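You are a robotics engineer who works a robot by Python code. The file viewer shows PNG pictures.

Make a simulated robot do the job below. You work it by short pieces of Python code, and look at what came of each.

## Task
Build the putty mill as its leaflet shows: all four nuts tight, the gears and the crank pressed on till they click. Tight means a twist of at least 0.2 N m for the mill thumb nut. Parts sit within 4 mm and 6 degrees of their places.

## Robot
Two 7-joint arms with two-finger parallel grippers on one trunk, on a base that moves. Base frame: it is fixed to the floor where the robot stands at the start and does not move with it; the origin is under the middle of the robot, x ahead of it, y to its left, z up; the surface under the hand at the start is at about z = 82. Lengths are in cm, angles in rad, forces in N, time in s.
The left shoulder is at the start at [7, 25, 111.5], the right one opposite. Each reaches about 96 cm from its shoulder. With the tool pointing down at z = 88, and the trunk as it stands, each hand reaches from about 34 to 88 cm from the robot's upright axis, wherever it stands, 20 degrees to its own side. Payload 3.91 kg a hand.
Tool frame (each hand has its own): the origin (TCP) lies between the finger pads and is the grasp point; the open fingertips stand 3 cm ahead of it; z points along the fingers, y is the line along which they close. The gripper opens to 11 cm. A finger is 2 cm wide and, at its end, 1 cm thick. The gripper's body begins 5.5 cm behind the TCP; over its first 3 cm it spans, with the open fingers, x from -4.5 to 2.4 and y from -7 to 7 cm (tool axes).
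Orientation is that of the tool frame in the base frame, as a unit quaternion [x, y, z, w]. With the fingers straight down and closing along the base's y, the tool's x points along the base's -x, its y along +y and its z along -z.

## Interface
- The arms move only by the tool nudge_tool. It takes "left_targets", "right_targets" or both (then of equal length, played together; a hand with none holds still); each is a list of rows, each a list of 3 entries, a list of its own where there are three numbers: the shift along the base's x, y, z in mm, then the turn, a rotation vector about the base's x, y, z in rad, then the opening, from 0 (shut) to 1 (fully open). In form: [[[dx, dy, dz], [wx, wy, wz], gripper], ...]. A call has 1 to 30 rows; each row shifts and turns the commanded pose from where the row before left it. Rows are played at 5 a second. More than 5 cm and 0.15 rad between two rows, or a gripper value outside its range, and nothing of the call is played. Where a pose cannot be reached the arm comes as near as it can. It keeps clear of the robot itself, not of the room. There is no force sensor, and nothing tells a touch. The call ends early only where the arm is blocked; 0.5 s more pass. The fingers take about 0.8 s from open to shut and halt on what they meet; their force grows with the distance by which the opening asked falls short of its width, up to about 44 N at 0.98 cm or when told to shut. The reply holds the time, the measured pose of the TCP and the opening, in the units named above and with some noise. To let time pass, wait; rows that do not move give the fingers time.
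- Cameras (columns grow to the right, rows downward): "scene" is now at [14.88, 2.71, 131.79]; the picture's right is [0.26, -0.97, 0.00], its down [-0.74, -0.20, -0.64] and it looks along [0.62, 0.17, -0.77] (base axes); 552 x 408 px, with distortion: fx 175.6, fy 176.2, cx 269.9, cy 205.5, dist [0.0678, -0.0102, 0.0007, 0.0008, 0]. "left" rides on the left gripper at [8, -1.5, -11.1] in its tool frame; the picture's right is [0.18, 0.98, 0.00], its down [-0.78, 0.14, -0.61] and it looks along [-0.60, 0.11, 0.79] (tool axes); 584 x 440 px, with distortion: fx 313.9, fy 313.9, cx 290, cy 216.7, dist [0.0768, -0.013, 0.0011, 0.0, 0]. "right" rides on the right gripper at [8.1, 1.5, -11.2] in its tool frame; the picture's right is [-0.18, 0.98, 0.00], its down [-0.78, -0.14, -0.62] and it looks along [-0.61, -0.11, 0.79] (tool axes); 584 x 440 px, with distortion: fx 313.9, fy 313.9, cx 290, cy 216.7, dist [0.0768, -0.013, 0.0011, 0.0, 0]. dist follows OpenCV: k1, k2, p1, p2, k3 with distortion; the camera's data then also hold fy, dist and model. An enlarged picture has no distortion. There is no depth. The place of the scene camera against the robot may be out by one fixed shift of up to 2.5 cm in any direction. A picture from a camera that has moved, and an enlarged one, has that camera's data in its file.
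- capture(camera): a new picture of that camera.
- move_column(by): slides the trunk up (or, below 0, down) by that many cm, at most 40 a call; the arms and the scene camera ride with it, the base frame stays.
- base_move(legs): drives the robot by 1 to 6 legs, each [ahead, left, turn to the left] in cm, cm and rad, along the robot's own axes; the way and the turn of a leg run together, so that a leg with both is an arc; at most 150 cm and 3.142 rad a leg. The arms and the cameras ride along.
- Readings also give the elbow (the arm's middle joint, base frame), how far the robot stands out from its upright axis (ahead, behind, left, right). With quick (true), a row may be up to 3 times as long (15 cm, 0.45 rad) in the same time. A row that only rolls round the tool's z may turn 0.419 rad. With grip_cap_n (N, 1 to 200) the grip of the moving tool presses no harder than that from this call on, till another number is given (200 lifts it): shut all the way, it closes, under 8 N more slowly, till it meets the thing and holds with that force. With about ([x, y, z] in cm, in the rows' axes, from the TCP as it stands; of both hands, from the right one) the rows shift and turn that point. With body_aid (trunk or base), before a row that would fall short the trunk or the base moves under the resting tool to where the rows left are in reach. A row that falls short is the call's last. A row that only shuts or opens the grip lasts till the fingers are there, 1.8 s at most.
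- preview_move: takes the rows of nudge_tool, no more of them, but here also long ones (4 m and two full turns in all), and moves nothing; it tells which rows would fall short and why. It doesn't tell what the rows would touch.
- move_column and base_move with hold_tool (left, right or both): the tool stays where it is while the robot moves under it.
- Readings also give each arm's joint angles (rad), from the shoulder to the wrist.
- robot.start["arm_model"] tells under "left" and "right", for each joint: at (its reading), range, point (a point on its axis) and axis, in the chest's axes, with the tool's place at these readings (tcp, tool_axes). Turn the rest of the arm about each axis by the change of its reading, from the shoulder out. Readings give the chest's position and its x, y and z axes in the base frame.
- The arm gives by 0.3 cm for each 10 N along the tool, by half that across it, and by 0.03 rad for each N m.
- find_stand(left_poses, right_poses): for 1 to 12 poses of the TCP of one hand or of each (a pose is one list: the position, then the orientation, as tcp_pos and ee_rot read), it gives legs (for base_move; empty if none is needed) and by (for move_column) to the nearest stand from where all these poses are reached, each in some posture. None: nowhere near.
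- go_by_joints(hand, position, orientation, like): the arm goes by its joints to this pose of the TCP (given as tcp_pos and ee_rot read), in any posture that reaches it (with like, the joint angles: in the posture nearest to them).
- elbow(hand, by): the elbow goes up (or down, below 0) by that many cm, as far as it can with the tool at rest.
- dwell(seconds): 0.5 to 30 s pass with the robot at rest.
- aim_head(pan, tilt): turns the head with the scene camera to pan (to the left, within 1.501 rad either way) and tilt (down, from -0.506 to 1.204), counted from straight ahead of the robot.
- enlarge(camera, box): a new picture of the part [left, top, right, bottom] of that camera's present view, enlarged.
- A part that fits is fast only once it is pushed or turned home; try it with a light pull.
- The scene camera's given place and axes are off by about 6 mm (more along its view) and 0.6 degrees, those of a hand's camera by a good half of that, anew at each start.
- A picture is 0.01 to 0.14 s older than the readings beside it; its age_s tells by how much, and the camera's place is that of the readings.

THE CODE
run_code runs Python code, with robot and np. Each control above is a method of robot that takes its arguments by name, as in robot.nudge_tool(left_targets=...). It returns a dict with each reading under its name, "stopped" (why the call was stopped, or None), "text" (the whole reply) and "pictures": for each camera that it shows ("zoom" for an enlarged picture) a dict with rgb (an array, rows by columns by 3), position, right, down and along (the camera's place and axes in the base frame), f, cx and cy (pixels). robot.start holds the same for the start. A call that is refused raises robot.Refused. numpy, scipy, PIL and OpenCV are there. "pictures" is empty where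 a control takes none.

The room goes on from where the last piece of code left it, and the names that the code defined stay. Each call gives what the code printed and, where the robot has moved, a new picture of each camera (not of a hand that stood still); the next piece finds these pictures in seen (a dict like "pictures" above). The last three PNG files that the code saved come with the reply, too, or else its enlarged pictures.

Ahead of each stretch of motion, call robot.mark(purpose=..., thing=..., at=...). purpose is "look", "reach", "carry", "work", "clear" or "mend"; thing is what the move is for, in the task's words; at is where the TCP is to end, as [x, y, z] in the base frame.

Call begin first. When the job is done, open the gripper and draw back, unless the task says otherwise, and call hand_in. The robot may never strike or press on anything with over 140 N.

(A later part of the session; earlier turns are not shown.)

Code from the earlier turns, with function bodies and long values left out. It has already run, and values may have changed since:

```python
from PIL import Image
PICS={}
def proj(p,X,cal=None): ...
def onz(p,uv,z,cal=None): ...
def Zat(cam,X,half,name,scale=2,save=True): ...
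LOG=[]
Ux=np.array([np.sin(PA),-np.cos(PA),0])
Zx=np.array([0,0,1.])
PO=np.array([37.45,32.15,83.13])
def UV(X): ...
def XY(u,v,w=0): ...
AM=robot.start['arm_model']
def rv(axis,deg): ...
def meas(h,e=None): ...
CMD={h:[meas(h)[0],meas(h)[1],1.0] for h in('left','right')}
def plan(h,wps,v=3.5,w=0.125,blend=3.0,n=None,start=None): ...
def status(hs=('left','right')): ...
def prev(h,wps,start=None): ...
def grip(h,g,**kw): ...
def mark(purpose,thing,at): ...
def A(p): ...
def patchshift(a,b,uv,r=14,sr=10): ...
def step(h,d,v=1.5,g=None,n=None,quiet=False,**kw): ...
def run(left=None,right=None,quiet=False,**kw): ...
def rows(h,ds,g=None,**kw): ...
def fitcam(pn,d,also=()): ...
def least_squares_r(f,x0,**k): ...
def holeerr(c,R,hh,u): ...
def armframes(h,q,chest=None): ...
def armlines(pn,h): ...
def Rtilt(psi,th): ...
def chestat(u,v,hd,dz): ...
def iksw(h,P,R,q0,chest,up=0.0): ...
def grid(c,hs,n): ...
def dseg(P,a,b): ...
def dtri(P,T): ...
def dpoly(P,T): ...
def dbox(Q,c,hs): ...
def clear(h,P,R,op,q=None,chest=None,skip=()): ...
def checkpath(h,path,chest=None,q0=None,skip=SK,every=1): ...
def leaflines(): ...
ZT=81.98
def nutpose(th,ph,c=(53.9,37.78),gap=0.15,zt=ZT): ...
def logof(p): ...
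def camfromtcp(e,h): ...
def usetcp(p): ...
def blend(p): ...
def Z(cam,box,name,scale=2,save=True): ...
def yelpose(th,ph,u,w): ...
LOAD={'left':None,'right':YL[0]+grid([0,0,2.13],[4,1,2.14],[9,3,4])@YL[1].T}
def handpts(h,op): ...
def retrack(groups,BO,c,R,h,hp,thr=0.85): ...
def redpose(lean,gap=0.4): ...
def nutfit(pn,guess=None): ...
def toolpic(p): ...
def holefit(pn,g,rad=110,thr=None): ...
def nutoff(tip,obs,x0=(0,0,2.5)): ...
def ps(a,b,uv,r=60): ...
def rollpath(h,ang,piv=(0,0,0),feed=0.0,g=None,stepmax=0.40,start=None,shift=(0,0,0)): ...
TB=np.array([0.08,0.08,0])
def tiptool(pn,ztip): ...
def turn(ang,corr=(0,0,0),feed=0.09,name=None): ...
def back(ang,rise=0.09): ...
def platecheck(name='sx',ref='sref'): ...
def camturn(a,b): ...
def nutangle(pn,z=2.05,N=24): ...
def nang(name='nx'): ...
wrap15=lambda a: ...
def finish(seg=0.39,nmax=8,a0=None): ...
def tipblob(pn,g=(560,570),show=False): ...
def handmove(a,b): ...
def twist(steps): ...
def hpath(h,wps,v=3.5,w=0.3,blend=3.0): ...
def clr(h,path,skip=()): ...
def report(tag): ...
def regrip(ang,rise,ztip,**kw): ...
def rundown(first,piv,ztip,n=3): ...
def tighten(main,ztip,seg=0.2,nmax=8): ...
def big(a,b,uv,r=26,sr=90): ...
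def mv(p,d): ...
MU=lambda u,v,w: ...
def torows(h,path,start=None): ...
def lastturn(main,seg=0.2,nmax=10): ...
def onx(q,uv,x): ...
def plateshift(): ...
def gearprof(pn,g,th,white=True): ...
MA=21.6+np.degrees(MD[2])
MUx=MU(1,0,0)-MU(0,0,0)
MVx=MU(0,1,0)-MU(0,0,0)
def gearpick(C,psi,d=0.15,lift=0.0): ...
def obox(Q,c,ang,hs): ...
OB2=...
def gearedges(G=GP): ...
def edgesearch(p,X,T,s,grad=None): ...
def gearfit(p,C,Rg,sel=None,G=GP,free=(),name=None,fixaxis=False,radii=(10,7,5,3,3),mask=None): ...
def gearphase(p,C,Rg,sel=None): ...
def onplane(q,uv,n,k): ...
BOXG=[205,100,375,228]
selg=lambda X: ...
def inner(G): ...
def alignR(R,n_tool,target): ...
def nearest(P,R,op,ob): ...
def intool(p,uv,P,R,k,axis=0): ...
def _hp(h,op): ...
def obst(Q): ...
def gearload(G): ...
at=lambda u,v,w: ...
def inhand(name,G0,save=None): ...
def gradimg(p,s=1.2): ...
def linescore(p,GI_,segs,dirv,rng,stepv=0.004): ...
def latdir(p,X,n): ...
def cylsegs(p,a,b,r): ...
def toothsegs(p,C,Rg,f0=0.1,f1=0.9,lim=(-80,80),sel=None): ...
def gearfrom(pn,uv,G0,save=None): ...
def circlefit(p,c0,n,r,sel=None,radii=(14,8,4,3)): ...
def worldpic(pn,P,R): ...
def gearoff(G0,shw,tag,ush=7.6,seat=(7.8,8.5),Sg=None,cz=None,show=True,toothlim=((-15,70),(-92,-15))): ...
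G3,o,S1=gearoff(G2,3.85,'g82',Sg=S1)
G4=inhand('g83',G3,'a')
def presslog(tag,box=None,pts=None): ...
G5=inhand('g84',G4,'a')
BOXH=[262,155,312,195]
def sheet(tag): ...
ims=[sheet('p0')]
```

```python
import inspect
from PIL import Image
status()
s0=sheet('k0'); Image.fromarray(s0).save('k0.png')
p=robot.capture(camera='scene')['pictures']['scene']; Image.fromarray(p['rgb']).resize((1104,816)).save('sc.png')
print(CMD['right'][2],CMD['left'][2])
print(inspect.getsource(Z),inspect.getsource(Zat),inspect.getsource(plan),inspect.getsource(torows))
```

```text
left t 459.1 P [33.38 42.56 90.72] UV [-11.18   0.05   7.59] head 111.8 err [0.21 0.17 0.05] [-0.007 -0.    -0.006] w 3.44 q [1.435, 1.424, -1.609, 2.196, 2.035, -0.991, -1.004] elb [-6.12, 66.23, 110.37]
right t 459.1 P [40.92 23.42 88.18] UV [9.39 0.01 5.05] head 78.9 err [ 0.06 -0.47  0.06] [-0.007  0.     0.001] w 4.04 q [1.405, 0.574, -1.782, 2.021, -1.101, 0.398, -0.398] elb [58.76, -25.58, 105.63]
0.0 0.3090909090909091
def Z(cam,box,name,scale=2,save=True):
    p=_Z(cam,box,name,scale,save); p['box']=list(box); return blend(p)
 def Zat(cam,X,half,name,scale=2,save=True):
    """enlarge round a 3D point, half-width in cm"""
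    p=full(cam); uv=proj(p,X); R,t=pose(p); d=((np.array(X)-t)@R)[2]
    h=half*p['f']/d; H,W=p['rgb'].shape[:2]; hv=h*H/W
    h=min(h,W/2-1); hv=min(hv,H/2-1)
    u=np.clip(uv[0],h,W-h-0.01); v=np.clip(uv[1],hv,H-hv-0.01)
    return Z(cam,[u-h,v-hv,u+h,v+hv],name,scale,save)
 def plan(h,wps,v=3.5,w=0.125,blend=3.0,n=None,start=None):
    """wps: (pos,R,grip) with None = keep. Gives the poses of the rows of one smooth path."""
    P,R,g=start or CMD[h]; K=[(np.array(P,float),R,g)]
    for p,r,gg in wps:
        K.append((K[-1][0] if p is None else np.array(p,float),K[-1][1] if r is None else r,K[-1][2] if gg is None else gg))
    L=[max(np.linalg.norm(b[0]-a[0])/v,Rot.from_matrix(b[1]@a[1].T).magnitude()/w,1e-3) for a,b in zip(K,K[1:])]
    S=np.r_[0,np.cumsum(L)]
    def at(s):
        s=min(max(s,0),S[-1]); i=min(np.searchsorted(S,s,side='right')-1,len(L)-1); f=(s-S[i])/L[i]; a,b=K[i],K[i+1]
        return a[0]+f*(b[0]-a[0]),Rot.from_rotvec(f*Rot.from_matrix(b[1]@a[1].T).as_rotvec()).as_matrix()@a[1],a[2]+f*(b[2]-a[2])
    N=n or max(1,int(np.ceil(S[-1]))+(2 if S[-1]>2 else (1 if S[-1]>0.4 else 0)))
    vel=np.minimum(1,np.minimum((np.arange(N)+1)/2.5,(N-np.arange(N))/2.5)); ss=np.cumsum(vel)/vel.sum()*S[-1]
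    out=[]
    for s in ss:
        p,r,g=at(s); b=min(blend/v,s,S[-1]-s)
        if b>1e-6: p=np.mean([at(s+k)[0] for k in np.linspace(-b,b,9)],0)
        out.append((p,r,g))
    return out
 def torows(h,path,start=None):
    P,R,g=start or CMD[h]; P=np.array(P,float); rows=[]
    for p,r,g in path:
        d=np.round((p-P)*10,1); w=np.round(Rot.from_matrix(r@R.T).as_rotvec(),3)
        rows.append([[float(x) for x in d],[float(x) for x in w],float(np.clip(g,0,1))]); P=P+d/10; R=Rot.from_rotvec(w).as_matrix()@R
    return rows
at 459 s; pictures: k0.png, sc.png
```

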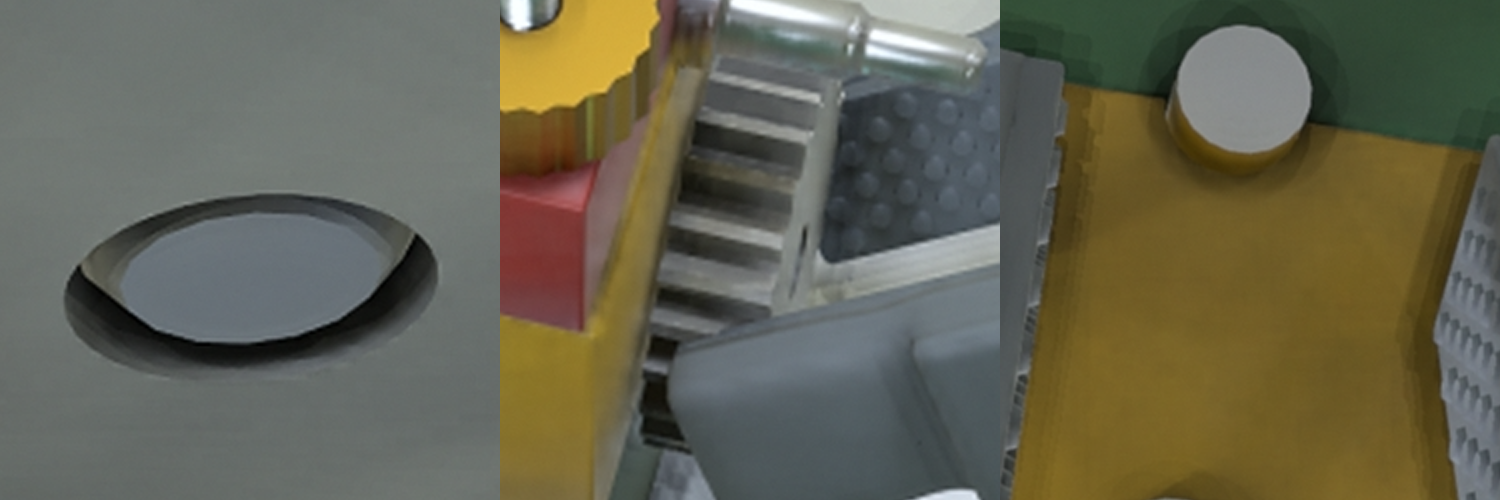

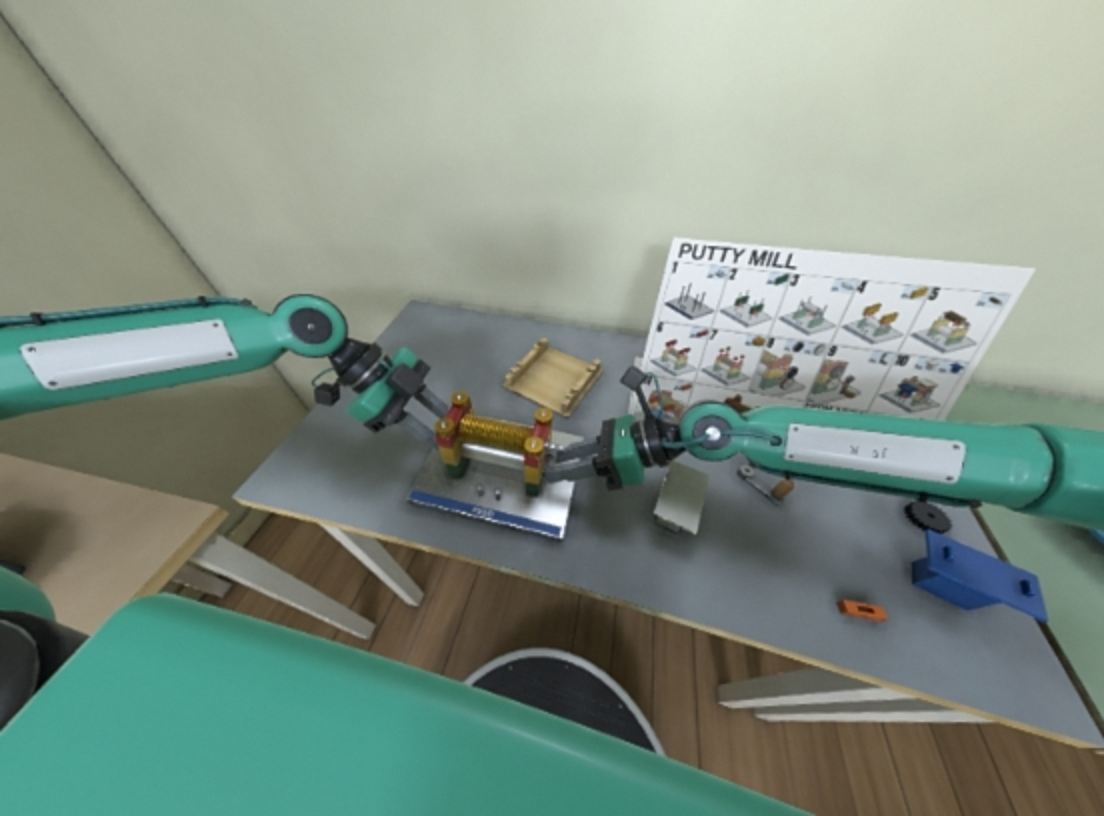

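```python
mark('work','white gear',CMD['right'][0]-0.35*MUx)
step('right',-0.35*MUx,n=3,quiet=True); presslog('k1p')
s1=sheet('k1'); Image.fromarray(np.concatenate([s0,s1],0)).save('k1.png')
```

```text
k1p right err U 0.79 V -0.09 w 0.04 left err U -0.06 w 4.04
at 460 s; pictures: scene, k1p.png, k1.png
```

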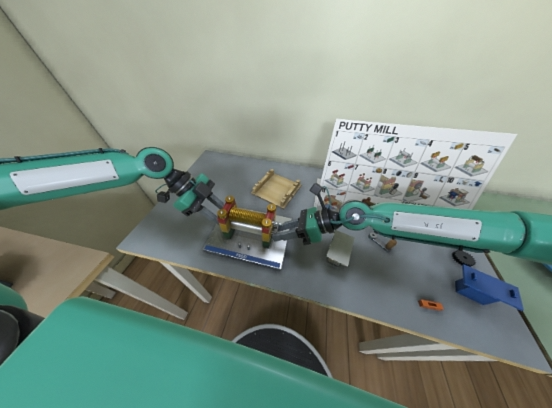

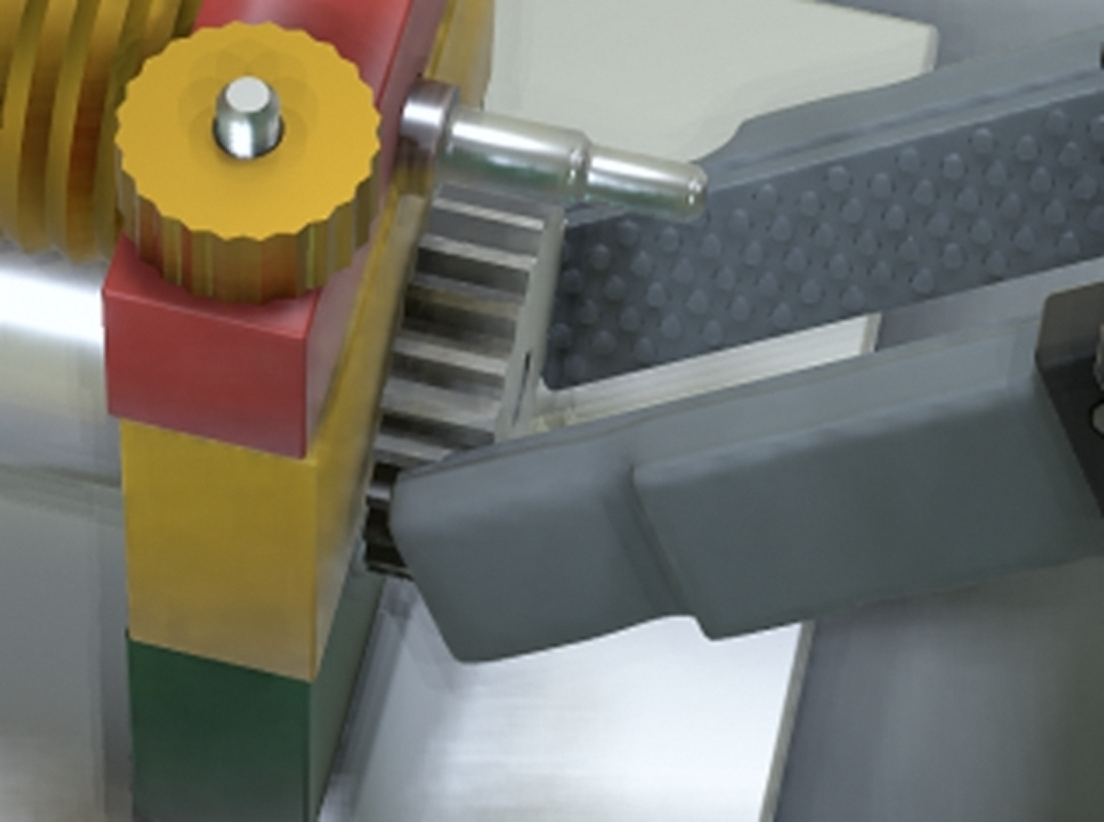

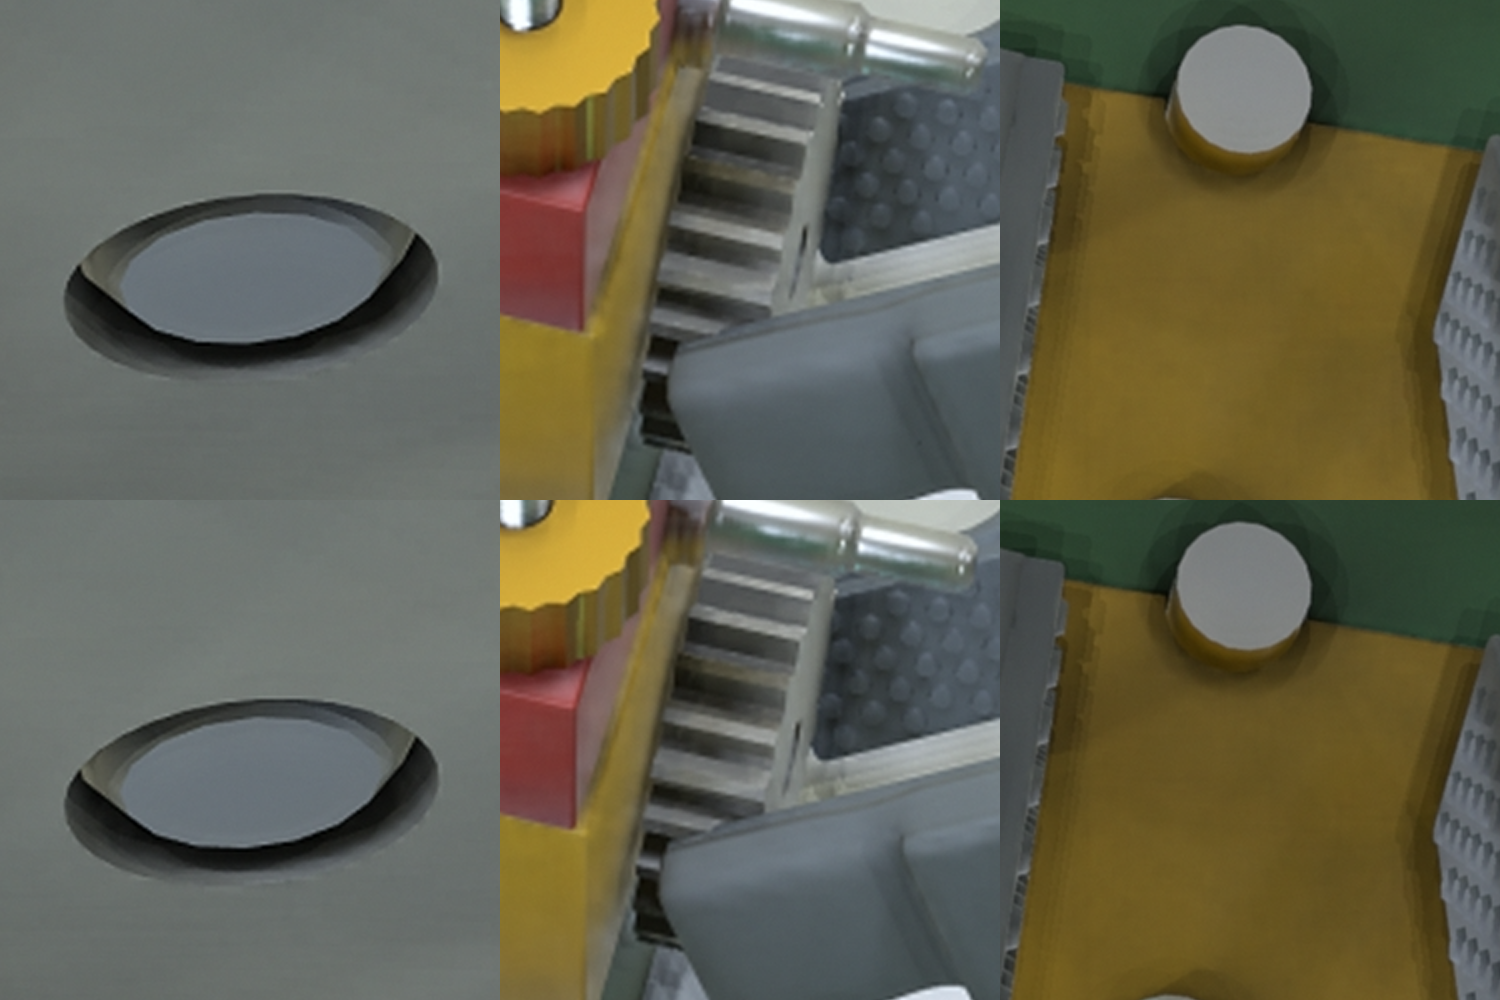

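```python
G6=inhand('k1g',G5,save=None)
P,R=meas('right'); Cg=P+R@(G6[0]-TB); n=(R@G6[1])[:,2]; Ci=Cg-1.18*n
M0=MU(0,0,0); print('outer',((Cg-M0)@MUx).round(2),'inner',((Ci-M0)@MUx).round(2),((Ci-M0)@MVx).round(2),(Ci-M0)[2].round(2))
pf=robot.capture(camera='right')['pictures']['right']; Image.fromarray(pf['rgb']).resize((1168,880)).save('rf.png')
Z('right',BOXG,'k1gg')
print([k for k in PICS if k.startswith('leaf') or k.startswith('L')][:40])
```

```text
in hand [0.4633 0.0795 2.3555] [-0.5073  0.0064 -0.8617] turned [-0.4  0.1 -0.4] (np.float64(0.03), np.int64(142)) w 4.04
outer 8.6 inner 7.42 -0.2 4.22
[]
at 460 s; pictures: rf.png, k1gg.png
```

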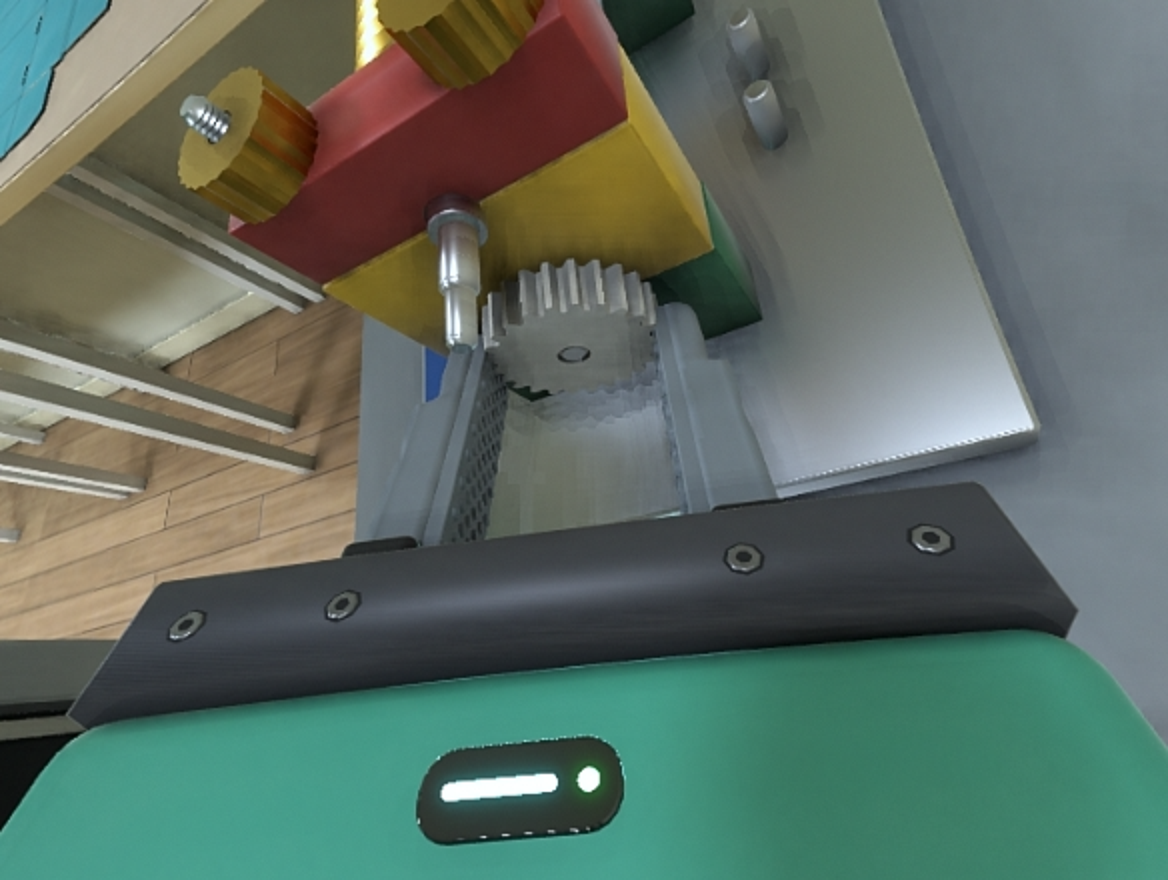

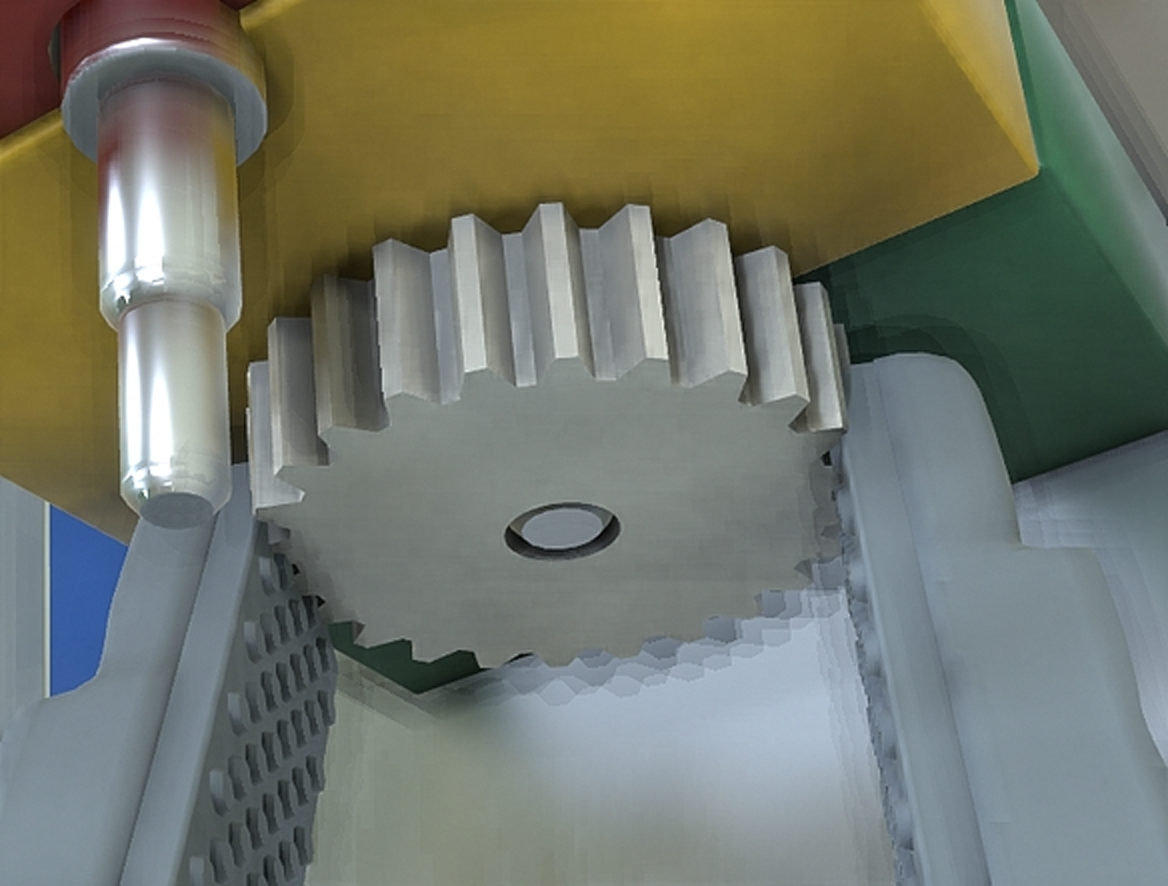

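```python
P,R=meas('right'); q=worldpic('k1gg',P,R)
for uv in [(1036,173),(800,274)]:
    X=onz(q,uv,Cg[2]); print(((X-Ci)@MUx).round(2),((X-Ci)@MVx).round(2))
for uv in [(243,12),(2,152)]:
    X=onz(q,uv,Cg[2]+4.3); print('upper',((X-Ci)@MUx).round(2),((X-Ci)@MVx).round(2))
X=onz(q,(177,510),Cg[2]+4.3); print('tip',((X-Ci)@MUx).round(2),((X-Ci)@MVx).round(2))
S1,res=circlefit(q,onz(q,(165,108),Cg[2]+4.3),MUx,0.6,radii=(8,4,3)); print('shoulder',((S1-Ci)@MUx).round(2),((S1-Ci)@MVx).round(2),(S1-Ci)[2].round(2),res)
```

```text
-0.13 3.89
-0.12 2.12
upper -0.18 0.6
upper -0.12 -1.3
tip 2.91 -0.0
shoulder 0.23 -0.0 4.3 1.144148722420141
at 460 s; pictures: none, as the robot has not moved
```

```python
mark('work','white gear',CMD['right'][0]+1.25*MUx)
step('right',1.25*MUx,n=5,quiet=True); presslog('k2p')
s2=sheet('k2'); Image.fromarray(np.concatenate([s1,s2],0)).save('k2.png')
```

```text
k2p right err U -0.22 V -0.01 w 0.13 left err U -0.09 w 4.04
at 461 s; pictures: scene, right, k2p.png, k2.png
```

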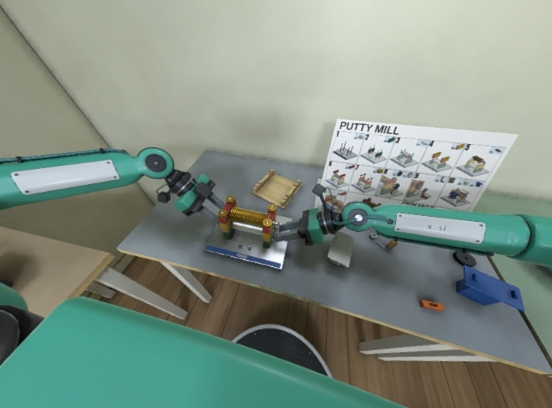

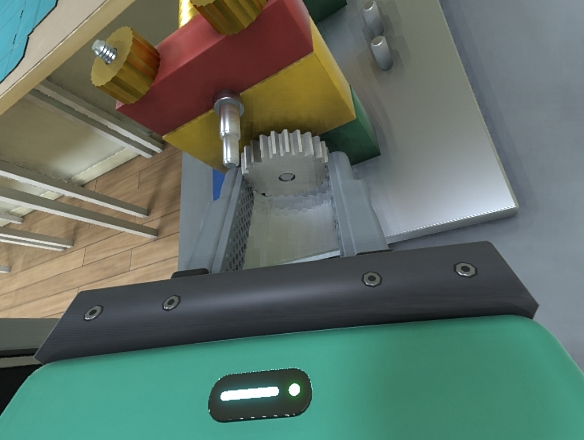

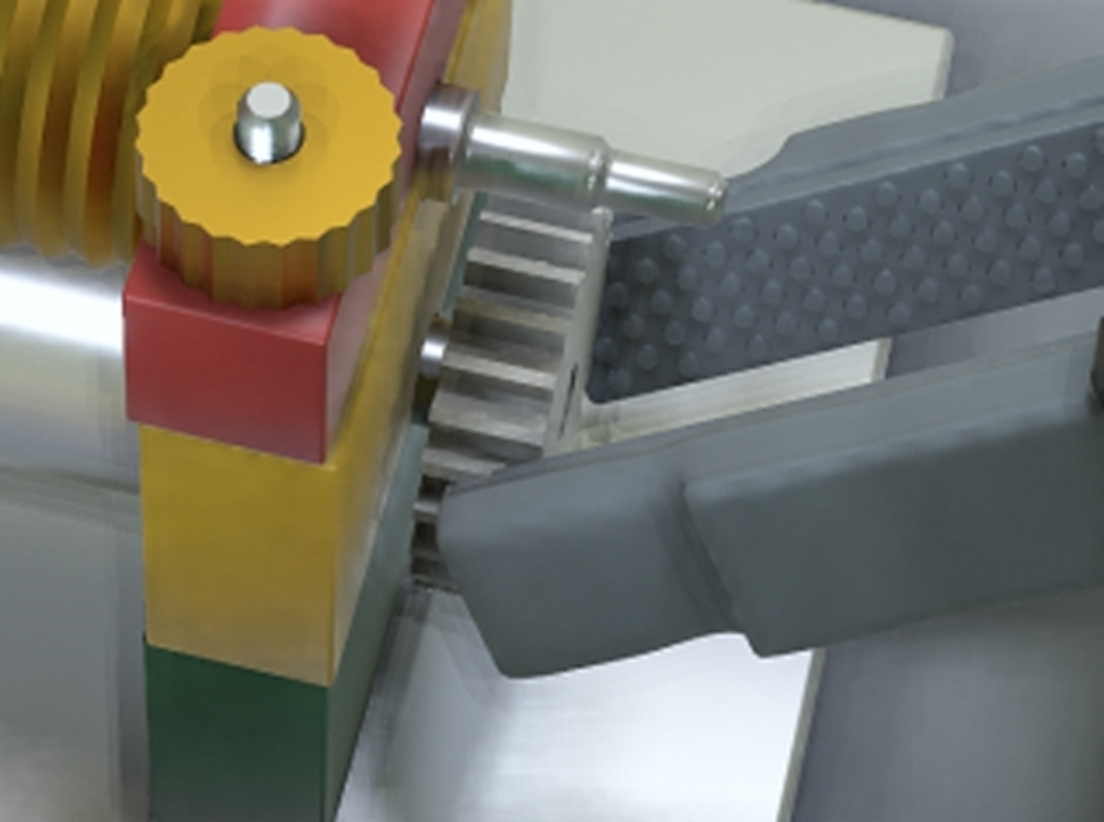

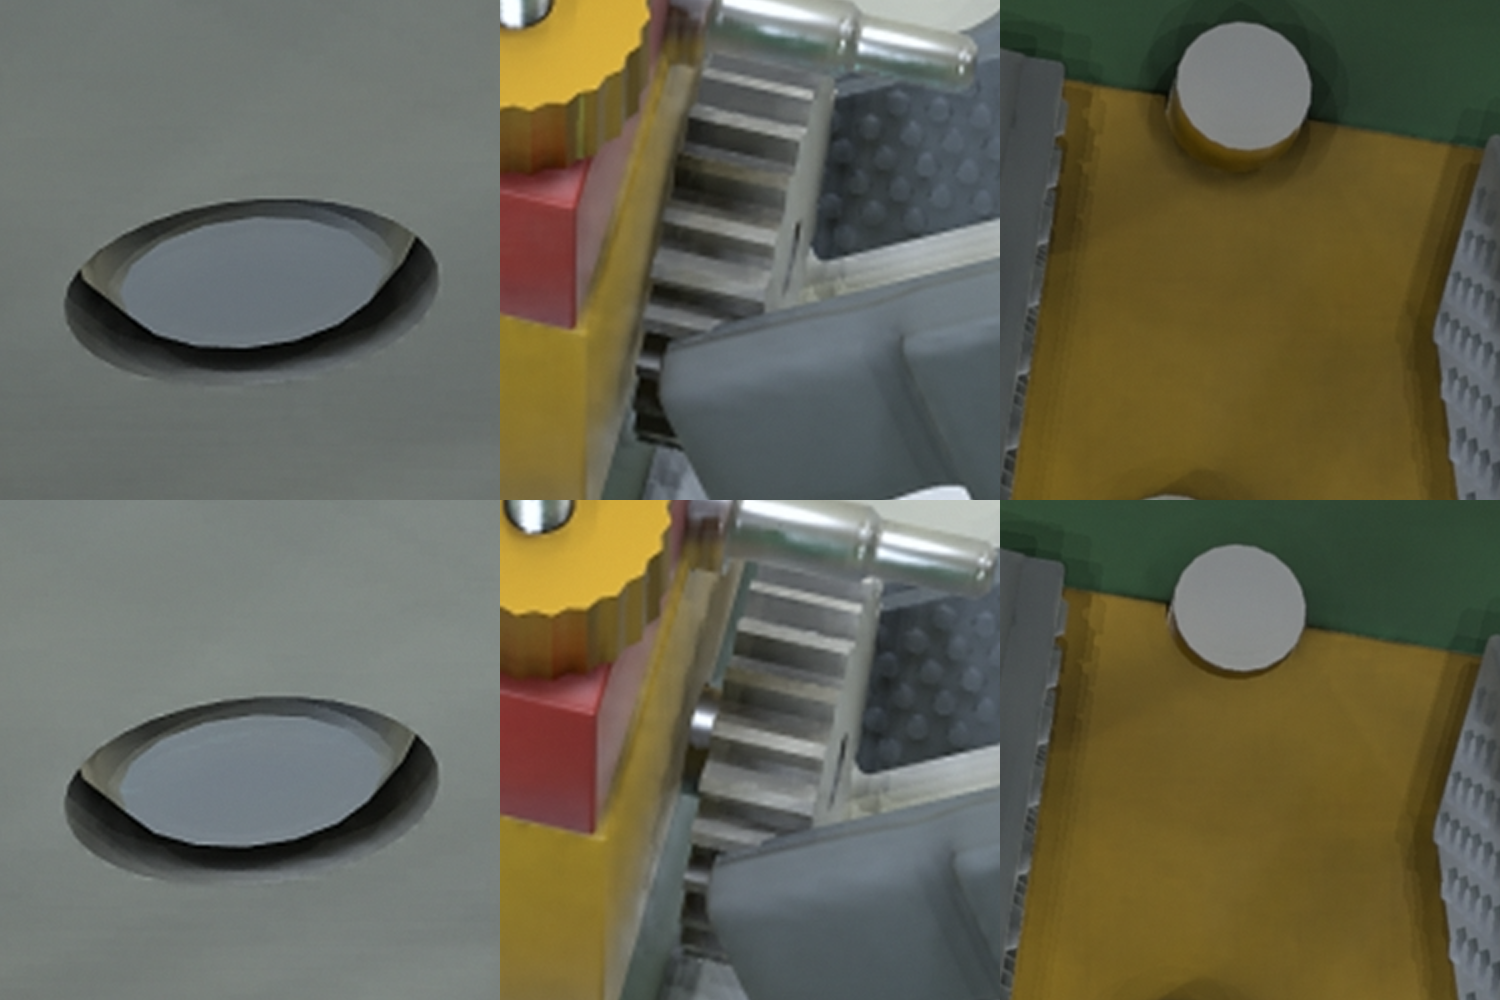

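```python
print(OB2.keys() if hasattr(OB2,'keys') else OB2)
p=Zat('scene',XY(59.68,8.45,0),7,'bk0')
```

```text
dict_keys(['blue', 'tenons', 'white', 'or1', 'handle', 'crank'])
at 461 s; pictures: bk0.png
```

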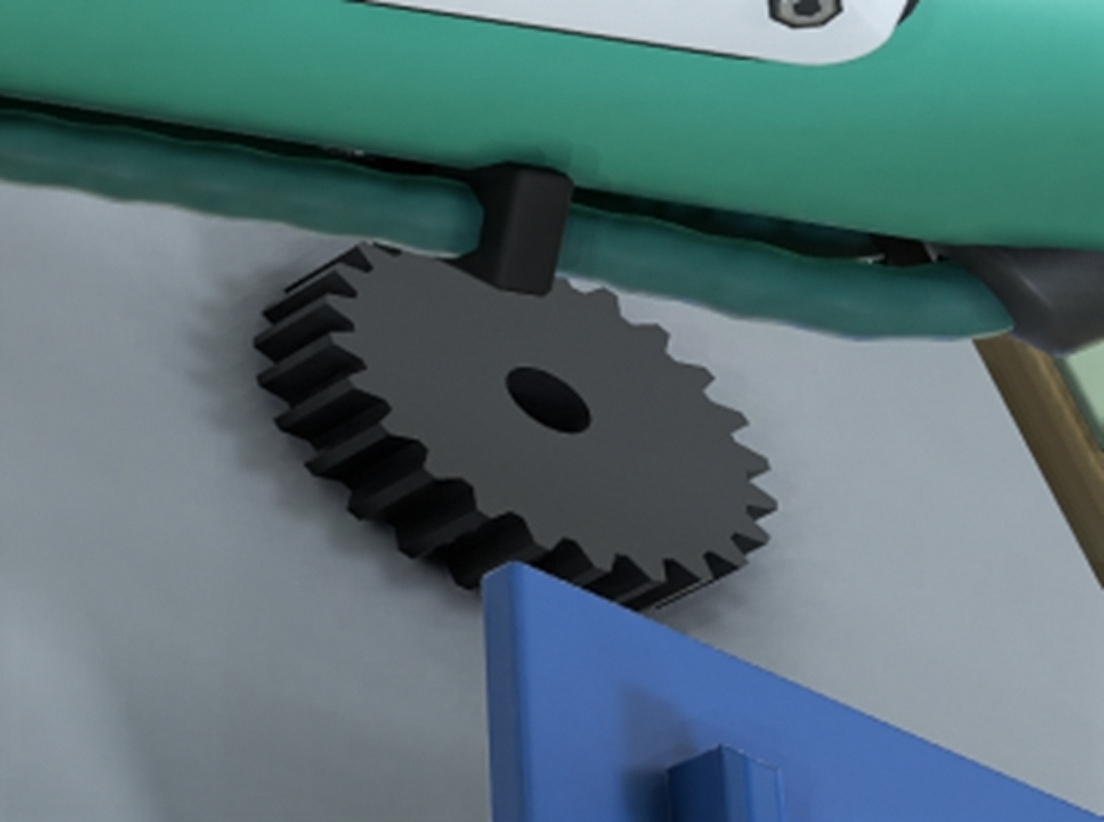

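```python
q=A(PICS['bk0']); C0=onz(q,(549,400),ZT+1.18); print(UV(C0))
selb=lambda X:(proj(q,X)[:,1]>300)&~((proj(q,X)[:,1]>555)&(proj(q,X)[:,0]>480)&(proj(q,X)[:,0]<660))
Rb=gearphase(q,C0,np.eye(3),selb); Gb=gearfit(q,C0,Rb,sel=selb,fixaxis=True,name='bkf',radii=(6,4,3)); print(UV(Gb[0]),Gb[3:], 'phase',np.degrees(np.arctan2(Gb[1][1,0],Gb[1][0,0]))%15)
def phase_in(Rg,ref):
    v=Rg.T@ref; return np.degrees(np.arctan2(v[1],v[0]))
print('white: tool y in gear axes',phase_in(G6[1],np.array([0,1,0])), phase_in(G6[1],np.array([0,1,0]))%15)
P,R=meas('right'); print('white: world up in gear axes',phase_in(R@G6[1],Zx)%15)
```

```text
[59.26  8.22  0.03]
[59.26  8.23  0.02] (np.float64(0.04), np.int64(130)) phase 0.4898624697403656
white: tool y in gear axes 55.10336957696852 10.103369576968518
white: world up in gear axes 2.240549734558755
at 461 s; pictures: bkf.png
```

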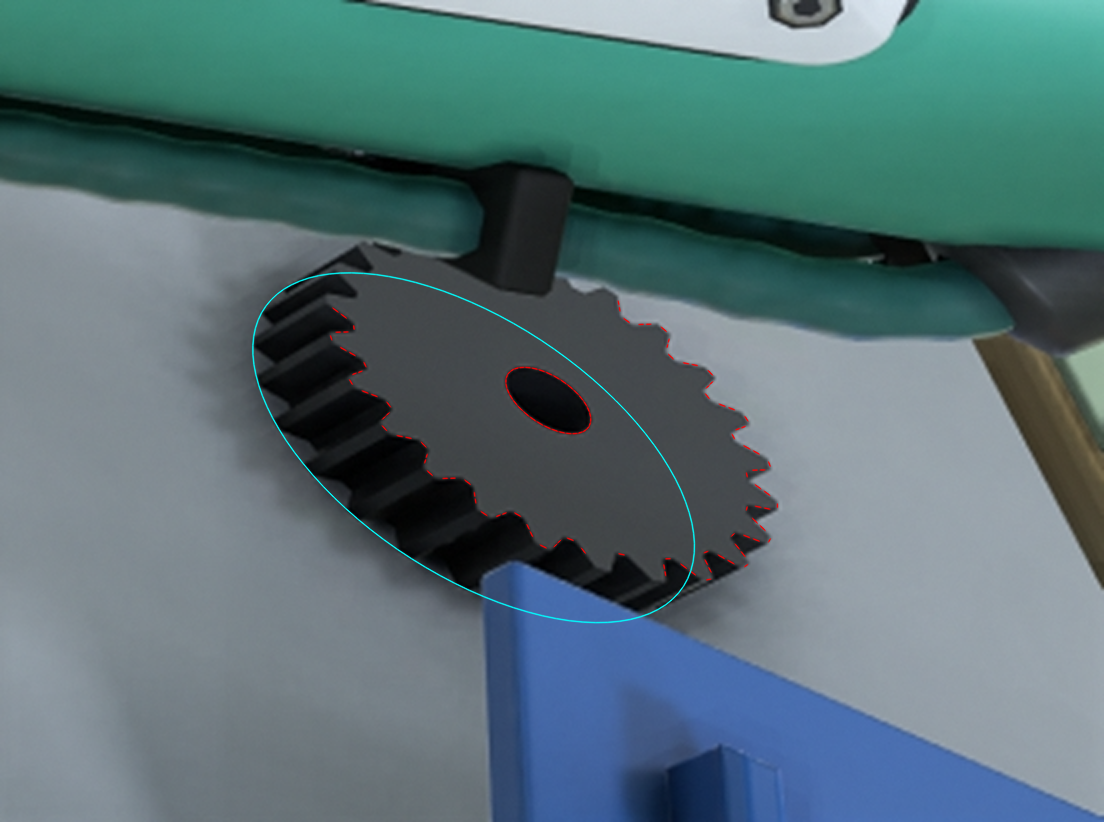

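```python
LOAD['right']=None
Cb=XY(59.5,8.35,0.03)
P0,R0,_=CMD['right']
for psi in (90,100,112):
    Pg,Rg_=gearpick(Cb,psi); Ph=Pg+1.3*Zx
    st=(P0,R0,0.5)
    wps=[(P0-3.5*R0[:,2]+0.3*Zx,R0,0.5),(P0-5*R0[:,2]+5*Zx+3*Ux,rv(-MUx,12)@Rtilt(MA+90,45),0.5),(Pg+7*Zx-3*Ux,Rg_,0.53),(Ph,Rg_,0.53)]
    path=plan('right',wps,v=4.0,w=0.13,start=st)
    print(psi,len(path),clr('right',path),clr('right',[(Pg,Rg_,0.53)]))
    checkpath('right',path)
```

```text
90 18 [(0.31, 'finger', 'gears'), (1.33, 'body', 'white'), (1.76, 'cam', 'leaf'), (2.07, 'finger', 'plate'), (2.11, 'finger', 'ushaft')] [(-0.0, 'finger', 'gears'), (1.11, 'cam', 'leaf'), (2.65, 'body', 'blue'), (3.64, 'cam', 'gus51'), (3.68, 'body', 'tenons')]
worst [((0.31, 'finger', 'gears'), 17, np.float64(0.0), [1.37, 1.06, -1.54, 1.87, -1.91, 1.95, -0.4]), ((1.33, 'body', 'white'), 0, np.float64(0.0), [1.37, 0.62, -1.73, 2.03, -1.08, 0.45, -0.43]), ((1.4, 'finger', 'gears'), 16, np.float64(0.0), [1.4, 1.05, -1.55, 1.88, -1.88, 1.97, -0.39])] max ik err 0.0 end q [1.37, 1.06, -1.54, 1.87, -1.91, 1.95, -0.4]
100 18 [(0.44, 'finger', 'gears'), (1.33, 'body', 'white'), (1.9, 'finger', 'blue'), (2.07, 'finger', 'plate'), (2.11, 'finger', 'mill')] [(0.09, 'finger', 'gears'), (1.81, 'body', 'blue'), (2.09, 'finger', 'leaf'), (2.89, 'body', 'tenons'), (4.61, 'body', 'gus51')]
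worst [((0.44, 'finger', 'gears'), 17, np.float64(0.0), [1.36, 1.08, -1.54, 1.93, -1.98, 1.92, -0.55]), ((1.33, 'body', 'white'), 0, np.float64(0.0), [1.37, 0.62, -1.73, 2.03, -1.08, 0.45, -0.43]), ((1.42, 'finger', 'gears'), 16, np.float64(0.0), [1.39, 1.07, -1.55, 1.94, -1.95, 1.94, -0.53])] max ik err 0.0 end q [1.36, 1.08, -1.54, 1.93, -1.98, 1.92, -0.55]
112 18 [(0.47, 'finger', 'gears'), (1.33, 'body', 'white'), (1.9, 'finger', 'blue'), (2.07, 'finger', 'plate'), (2.11, 'finger', 'mill')] [(0.46, 'finger', 'gears'), (0.86, 'body', 'blue'), (1.74, 'body', 'tenons'), (1.99, 'finger', 'leaf'), (4.67, 'body', 'gus51')]
worst [((0.47, 'finger', 'gears'), 17, np.float64(0.0), [1.34, 1.11, -1.53, 1.99, -2.07, 1.87, -0.72]), ((1.33, 'body', 'white'), 0, np.float64(0.0), [1.37, 0.62, -1.73, 2.03, -1.08, 0.45, -0.43]), ((1.43, 'finger', 'gears'), 16, np.float64(0.0), [1.38, 1.1, -1.54, 2.0, -2.04, 1.89, -0.71])] max ik err 0.0 end q [1.34, 1.11, -1.53, 1.99, -2.07, 1.87, -0.72]
at 461 s; pictures: none, as the robot has not moved
```

```python
print(AM['right']['range'])
Pg,Rg_=gearpick(Cb,100); Ph=Pg+1.5*Zx
wps=[(P0-3.5*R0[:,2]+0.3*Zx,R0,0.5),(P0-5*R0[:,2]+5*Zx+3*Ux,rv(-MUx,12)@Rtilt(MA+90,45),0.5),(Pg+8*Zx-3*Ux,Rg_,0.53),(Ph,Rg_,0.53)]
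txt=prev('right',wps); print(txt)
if 'short' not in txt.replace('no row would fall short','').replace('No row','') or True:
    path=plan('right',wps,v=3.8,w=0.13,start=(P0,R0,0.5),n=21); print(clr('right',path))
    rw=torows('right',path); print(max(np.linalg.norm(r[0]) for r in rw),max(np.linalg.norm(r[1]) for r in rw))
```

```text
[[-1.15192, 2.96706], [-0.40143, 2.56563], [-2.56563, 2.56563], [0.03491, 2.51327], [-2.86234, 2.86234], [-2.00713, 2.00713], [-3.00197, 3.00197]]
every row is in reach
[(0.5, 'finger', 'gears'), (1.45, 'body', 'white'), (1.9, 'finger', 'mill'), (1.94, 'finger', 'plate'), (2.02, 'finger', 'ushaft')]
30.67213719322473 0.1047807234180028
at 461 s; pictures: scene
```

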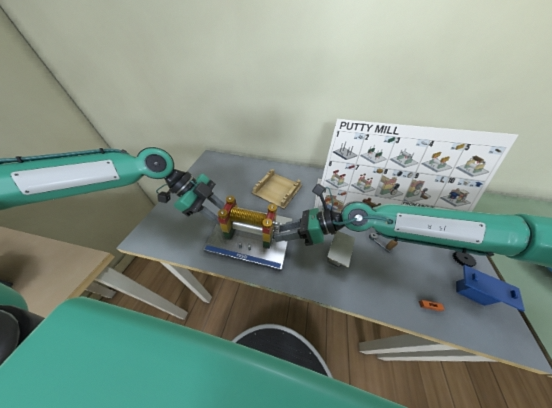

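```python
mark('clear','white gear',wps[0][0])
grip('right',0.5,quiet=True)
mark('reach','black gear',Ph)
run(right=path)
Z('right',BOXG,'bk1'); Zat('scene',MU(7.5,0,6),7,'wg_after')
```

```text
right t 466.4 P [ 67.02 -19.33  86.79] UV [58.75  8.54  3.66] head 99.4 err [ 0.04 -0.    0.11] [-0.006 -0.005 -0.009] w 5.72 q [1.899, 1.002, -2.211, 1.937, -1.773, 1.644, -0.445] elb [52.44, -42.2, 117.3]
at 466 s; pictures: scene, right, bk1.png, wg_after.png
```

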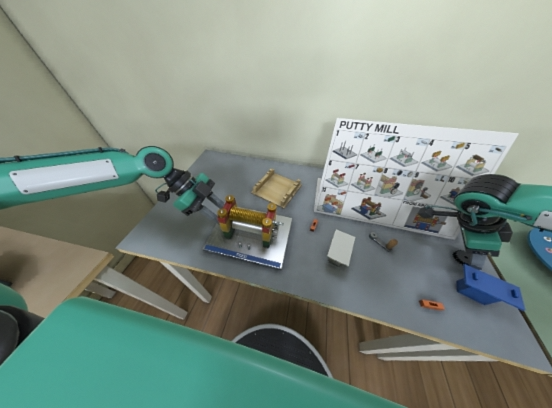

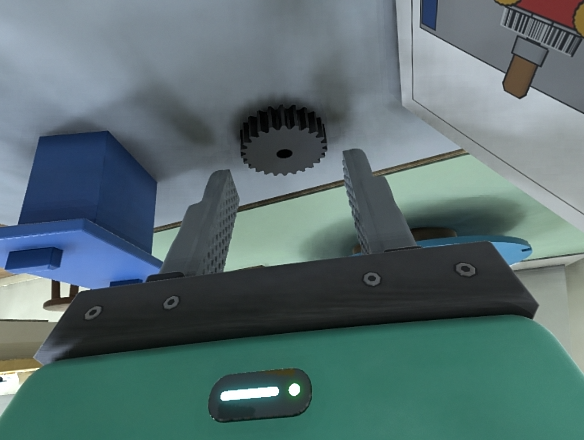

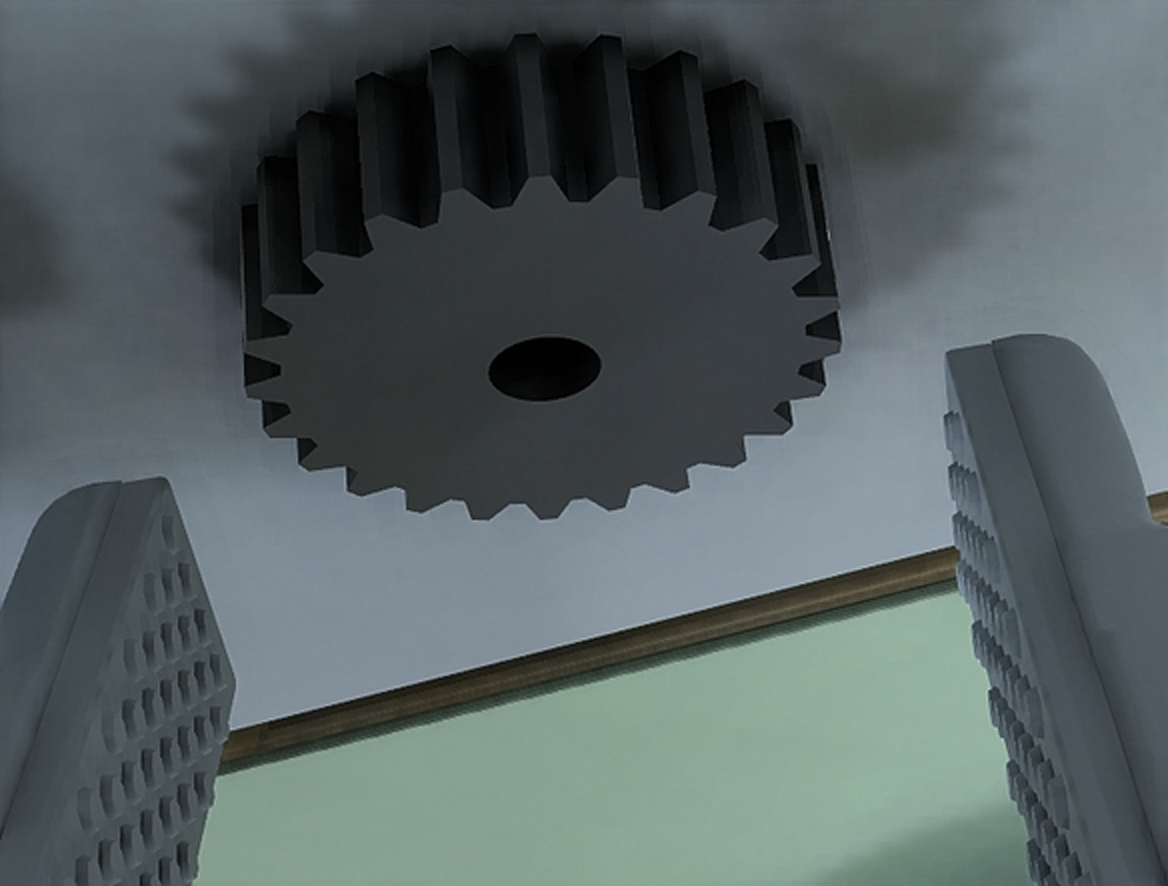

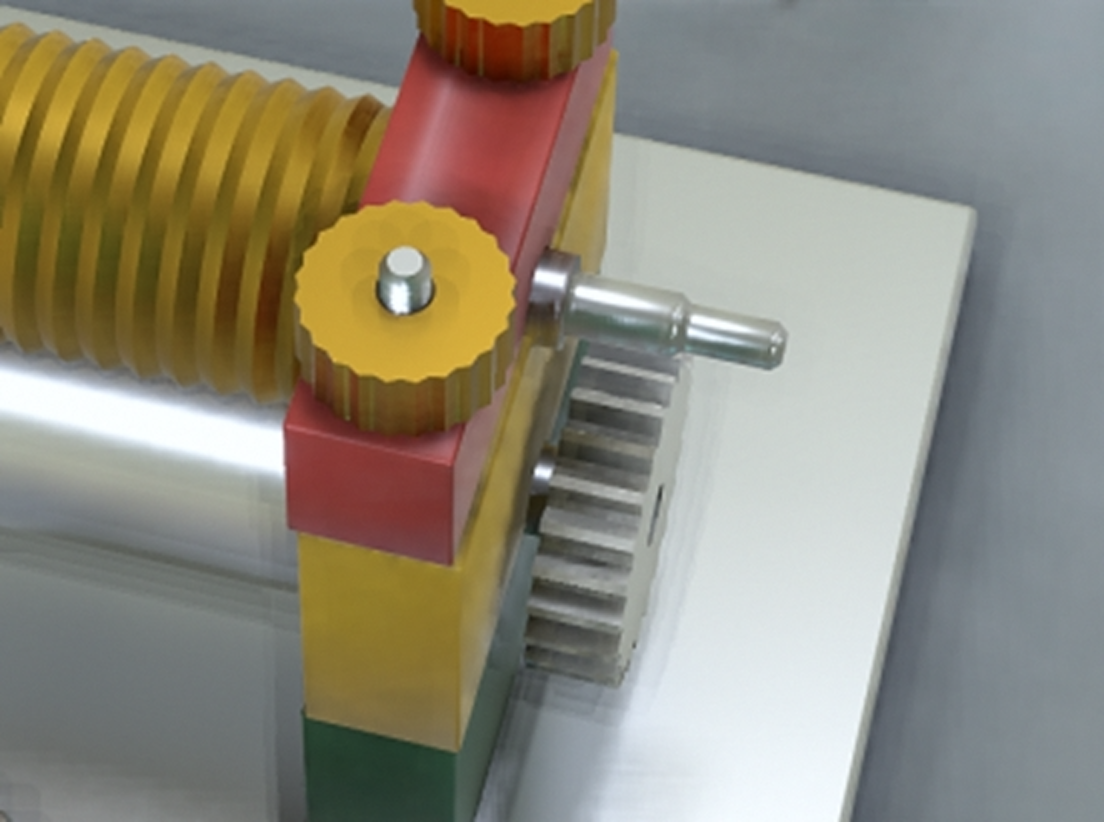

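```python
P,R=meas('right'); q=toolpic('bk1'); nz=R.T@Zx
Cg0=onplane(q,(545,368),nz,(ZT+1.18-P[2])); 
Rg0=R.T@Gb[1]
Gh=gearfit(q,Cg0,gearphase(q,Cg0,Rg0),name='bk1f',radii=(9,6,4,3,3))
print(Gh[0],Gh[1][:,2],nz,Gh[3:]); Cw=P+R@(Gh[0]-TB); print('world',UV(Cw),'table from gear',Cw[2]-1.18-PO[2])
print('tool y phase',phase_in(Gh[1],np.array([0,1,0]))%15)
Pg2,_=gearpick(Cw,100); print('move',UV(Pg2)-UV(P), UV(Pg2))
```

```text
[1.1926 0.0676 3.5268] [-0.5043  0.0039 -0.8635] [-0.5057  0.0036 -0.8627] (np.float64(0.01), np.int64(180))
world [59.56  8.37  0.05] table from gear -1.1252203367137241
tool y phase 8.920905387168263
move [ 0.04 -0.01 -1.61] [58.79  8.53  2.05]
at 466 s; pictures: bk1f.png
```

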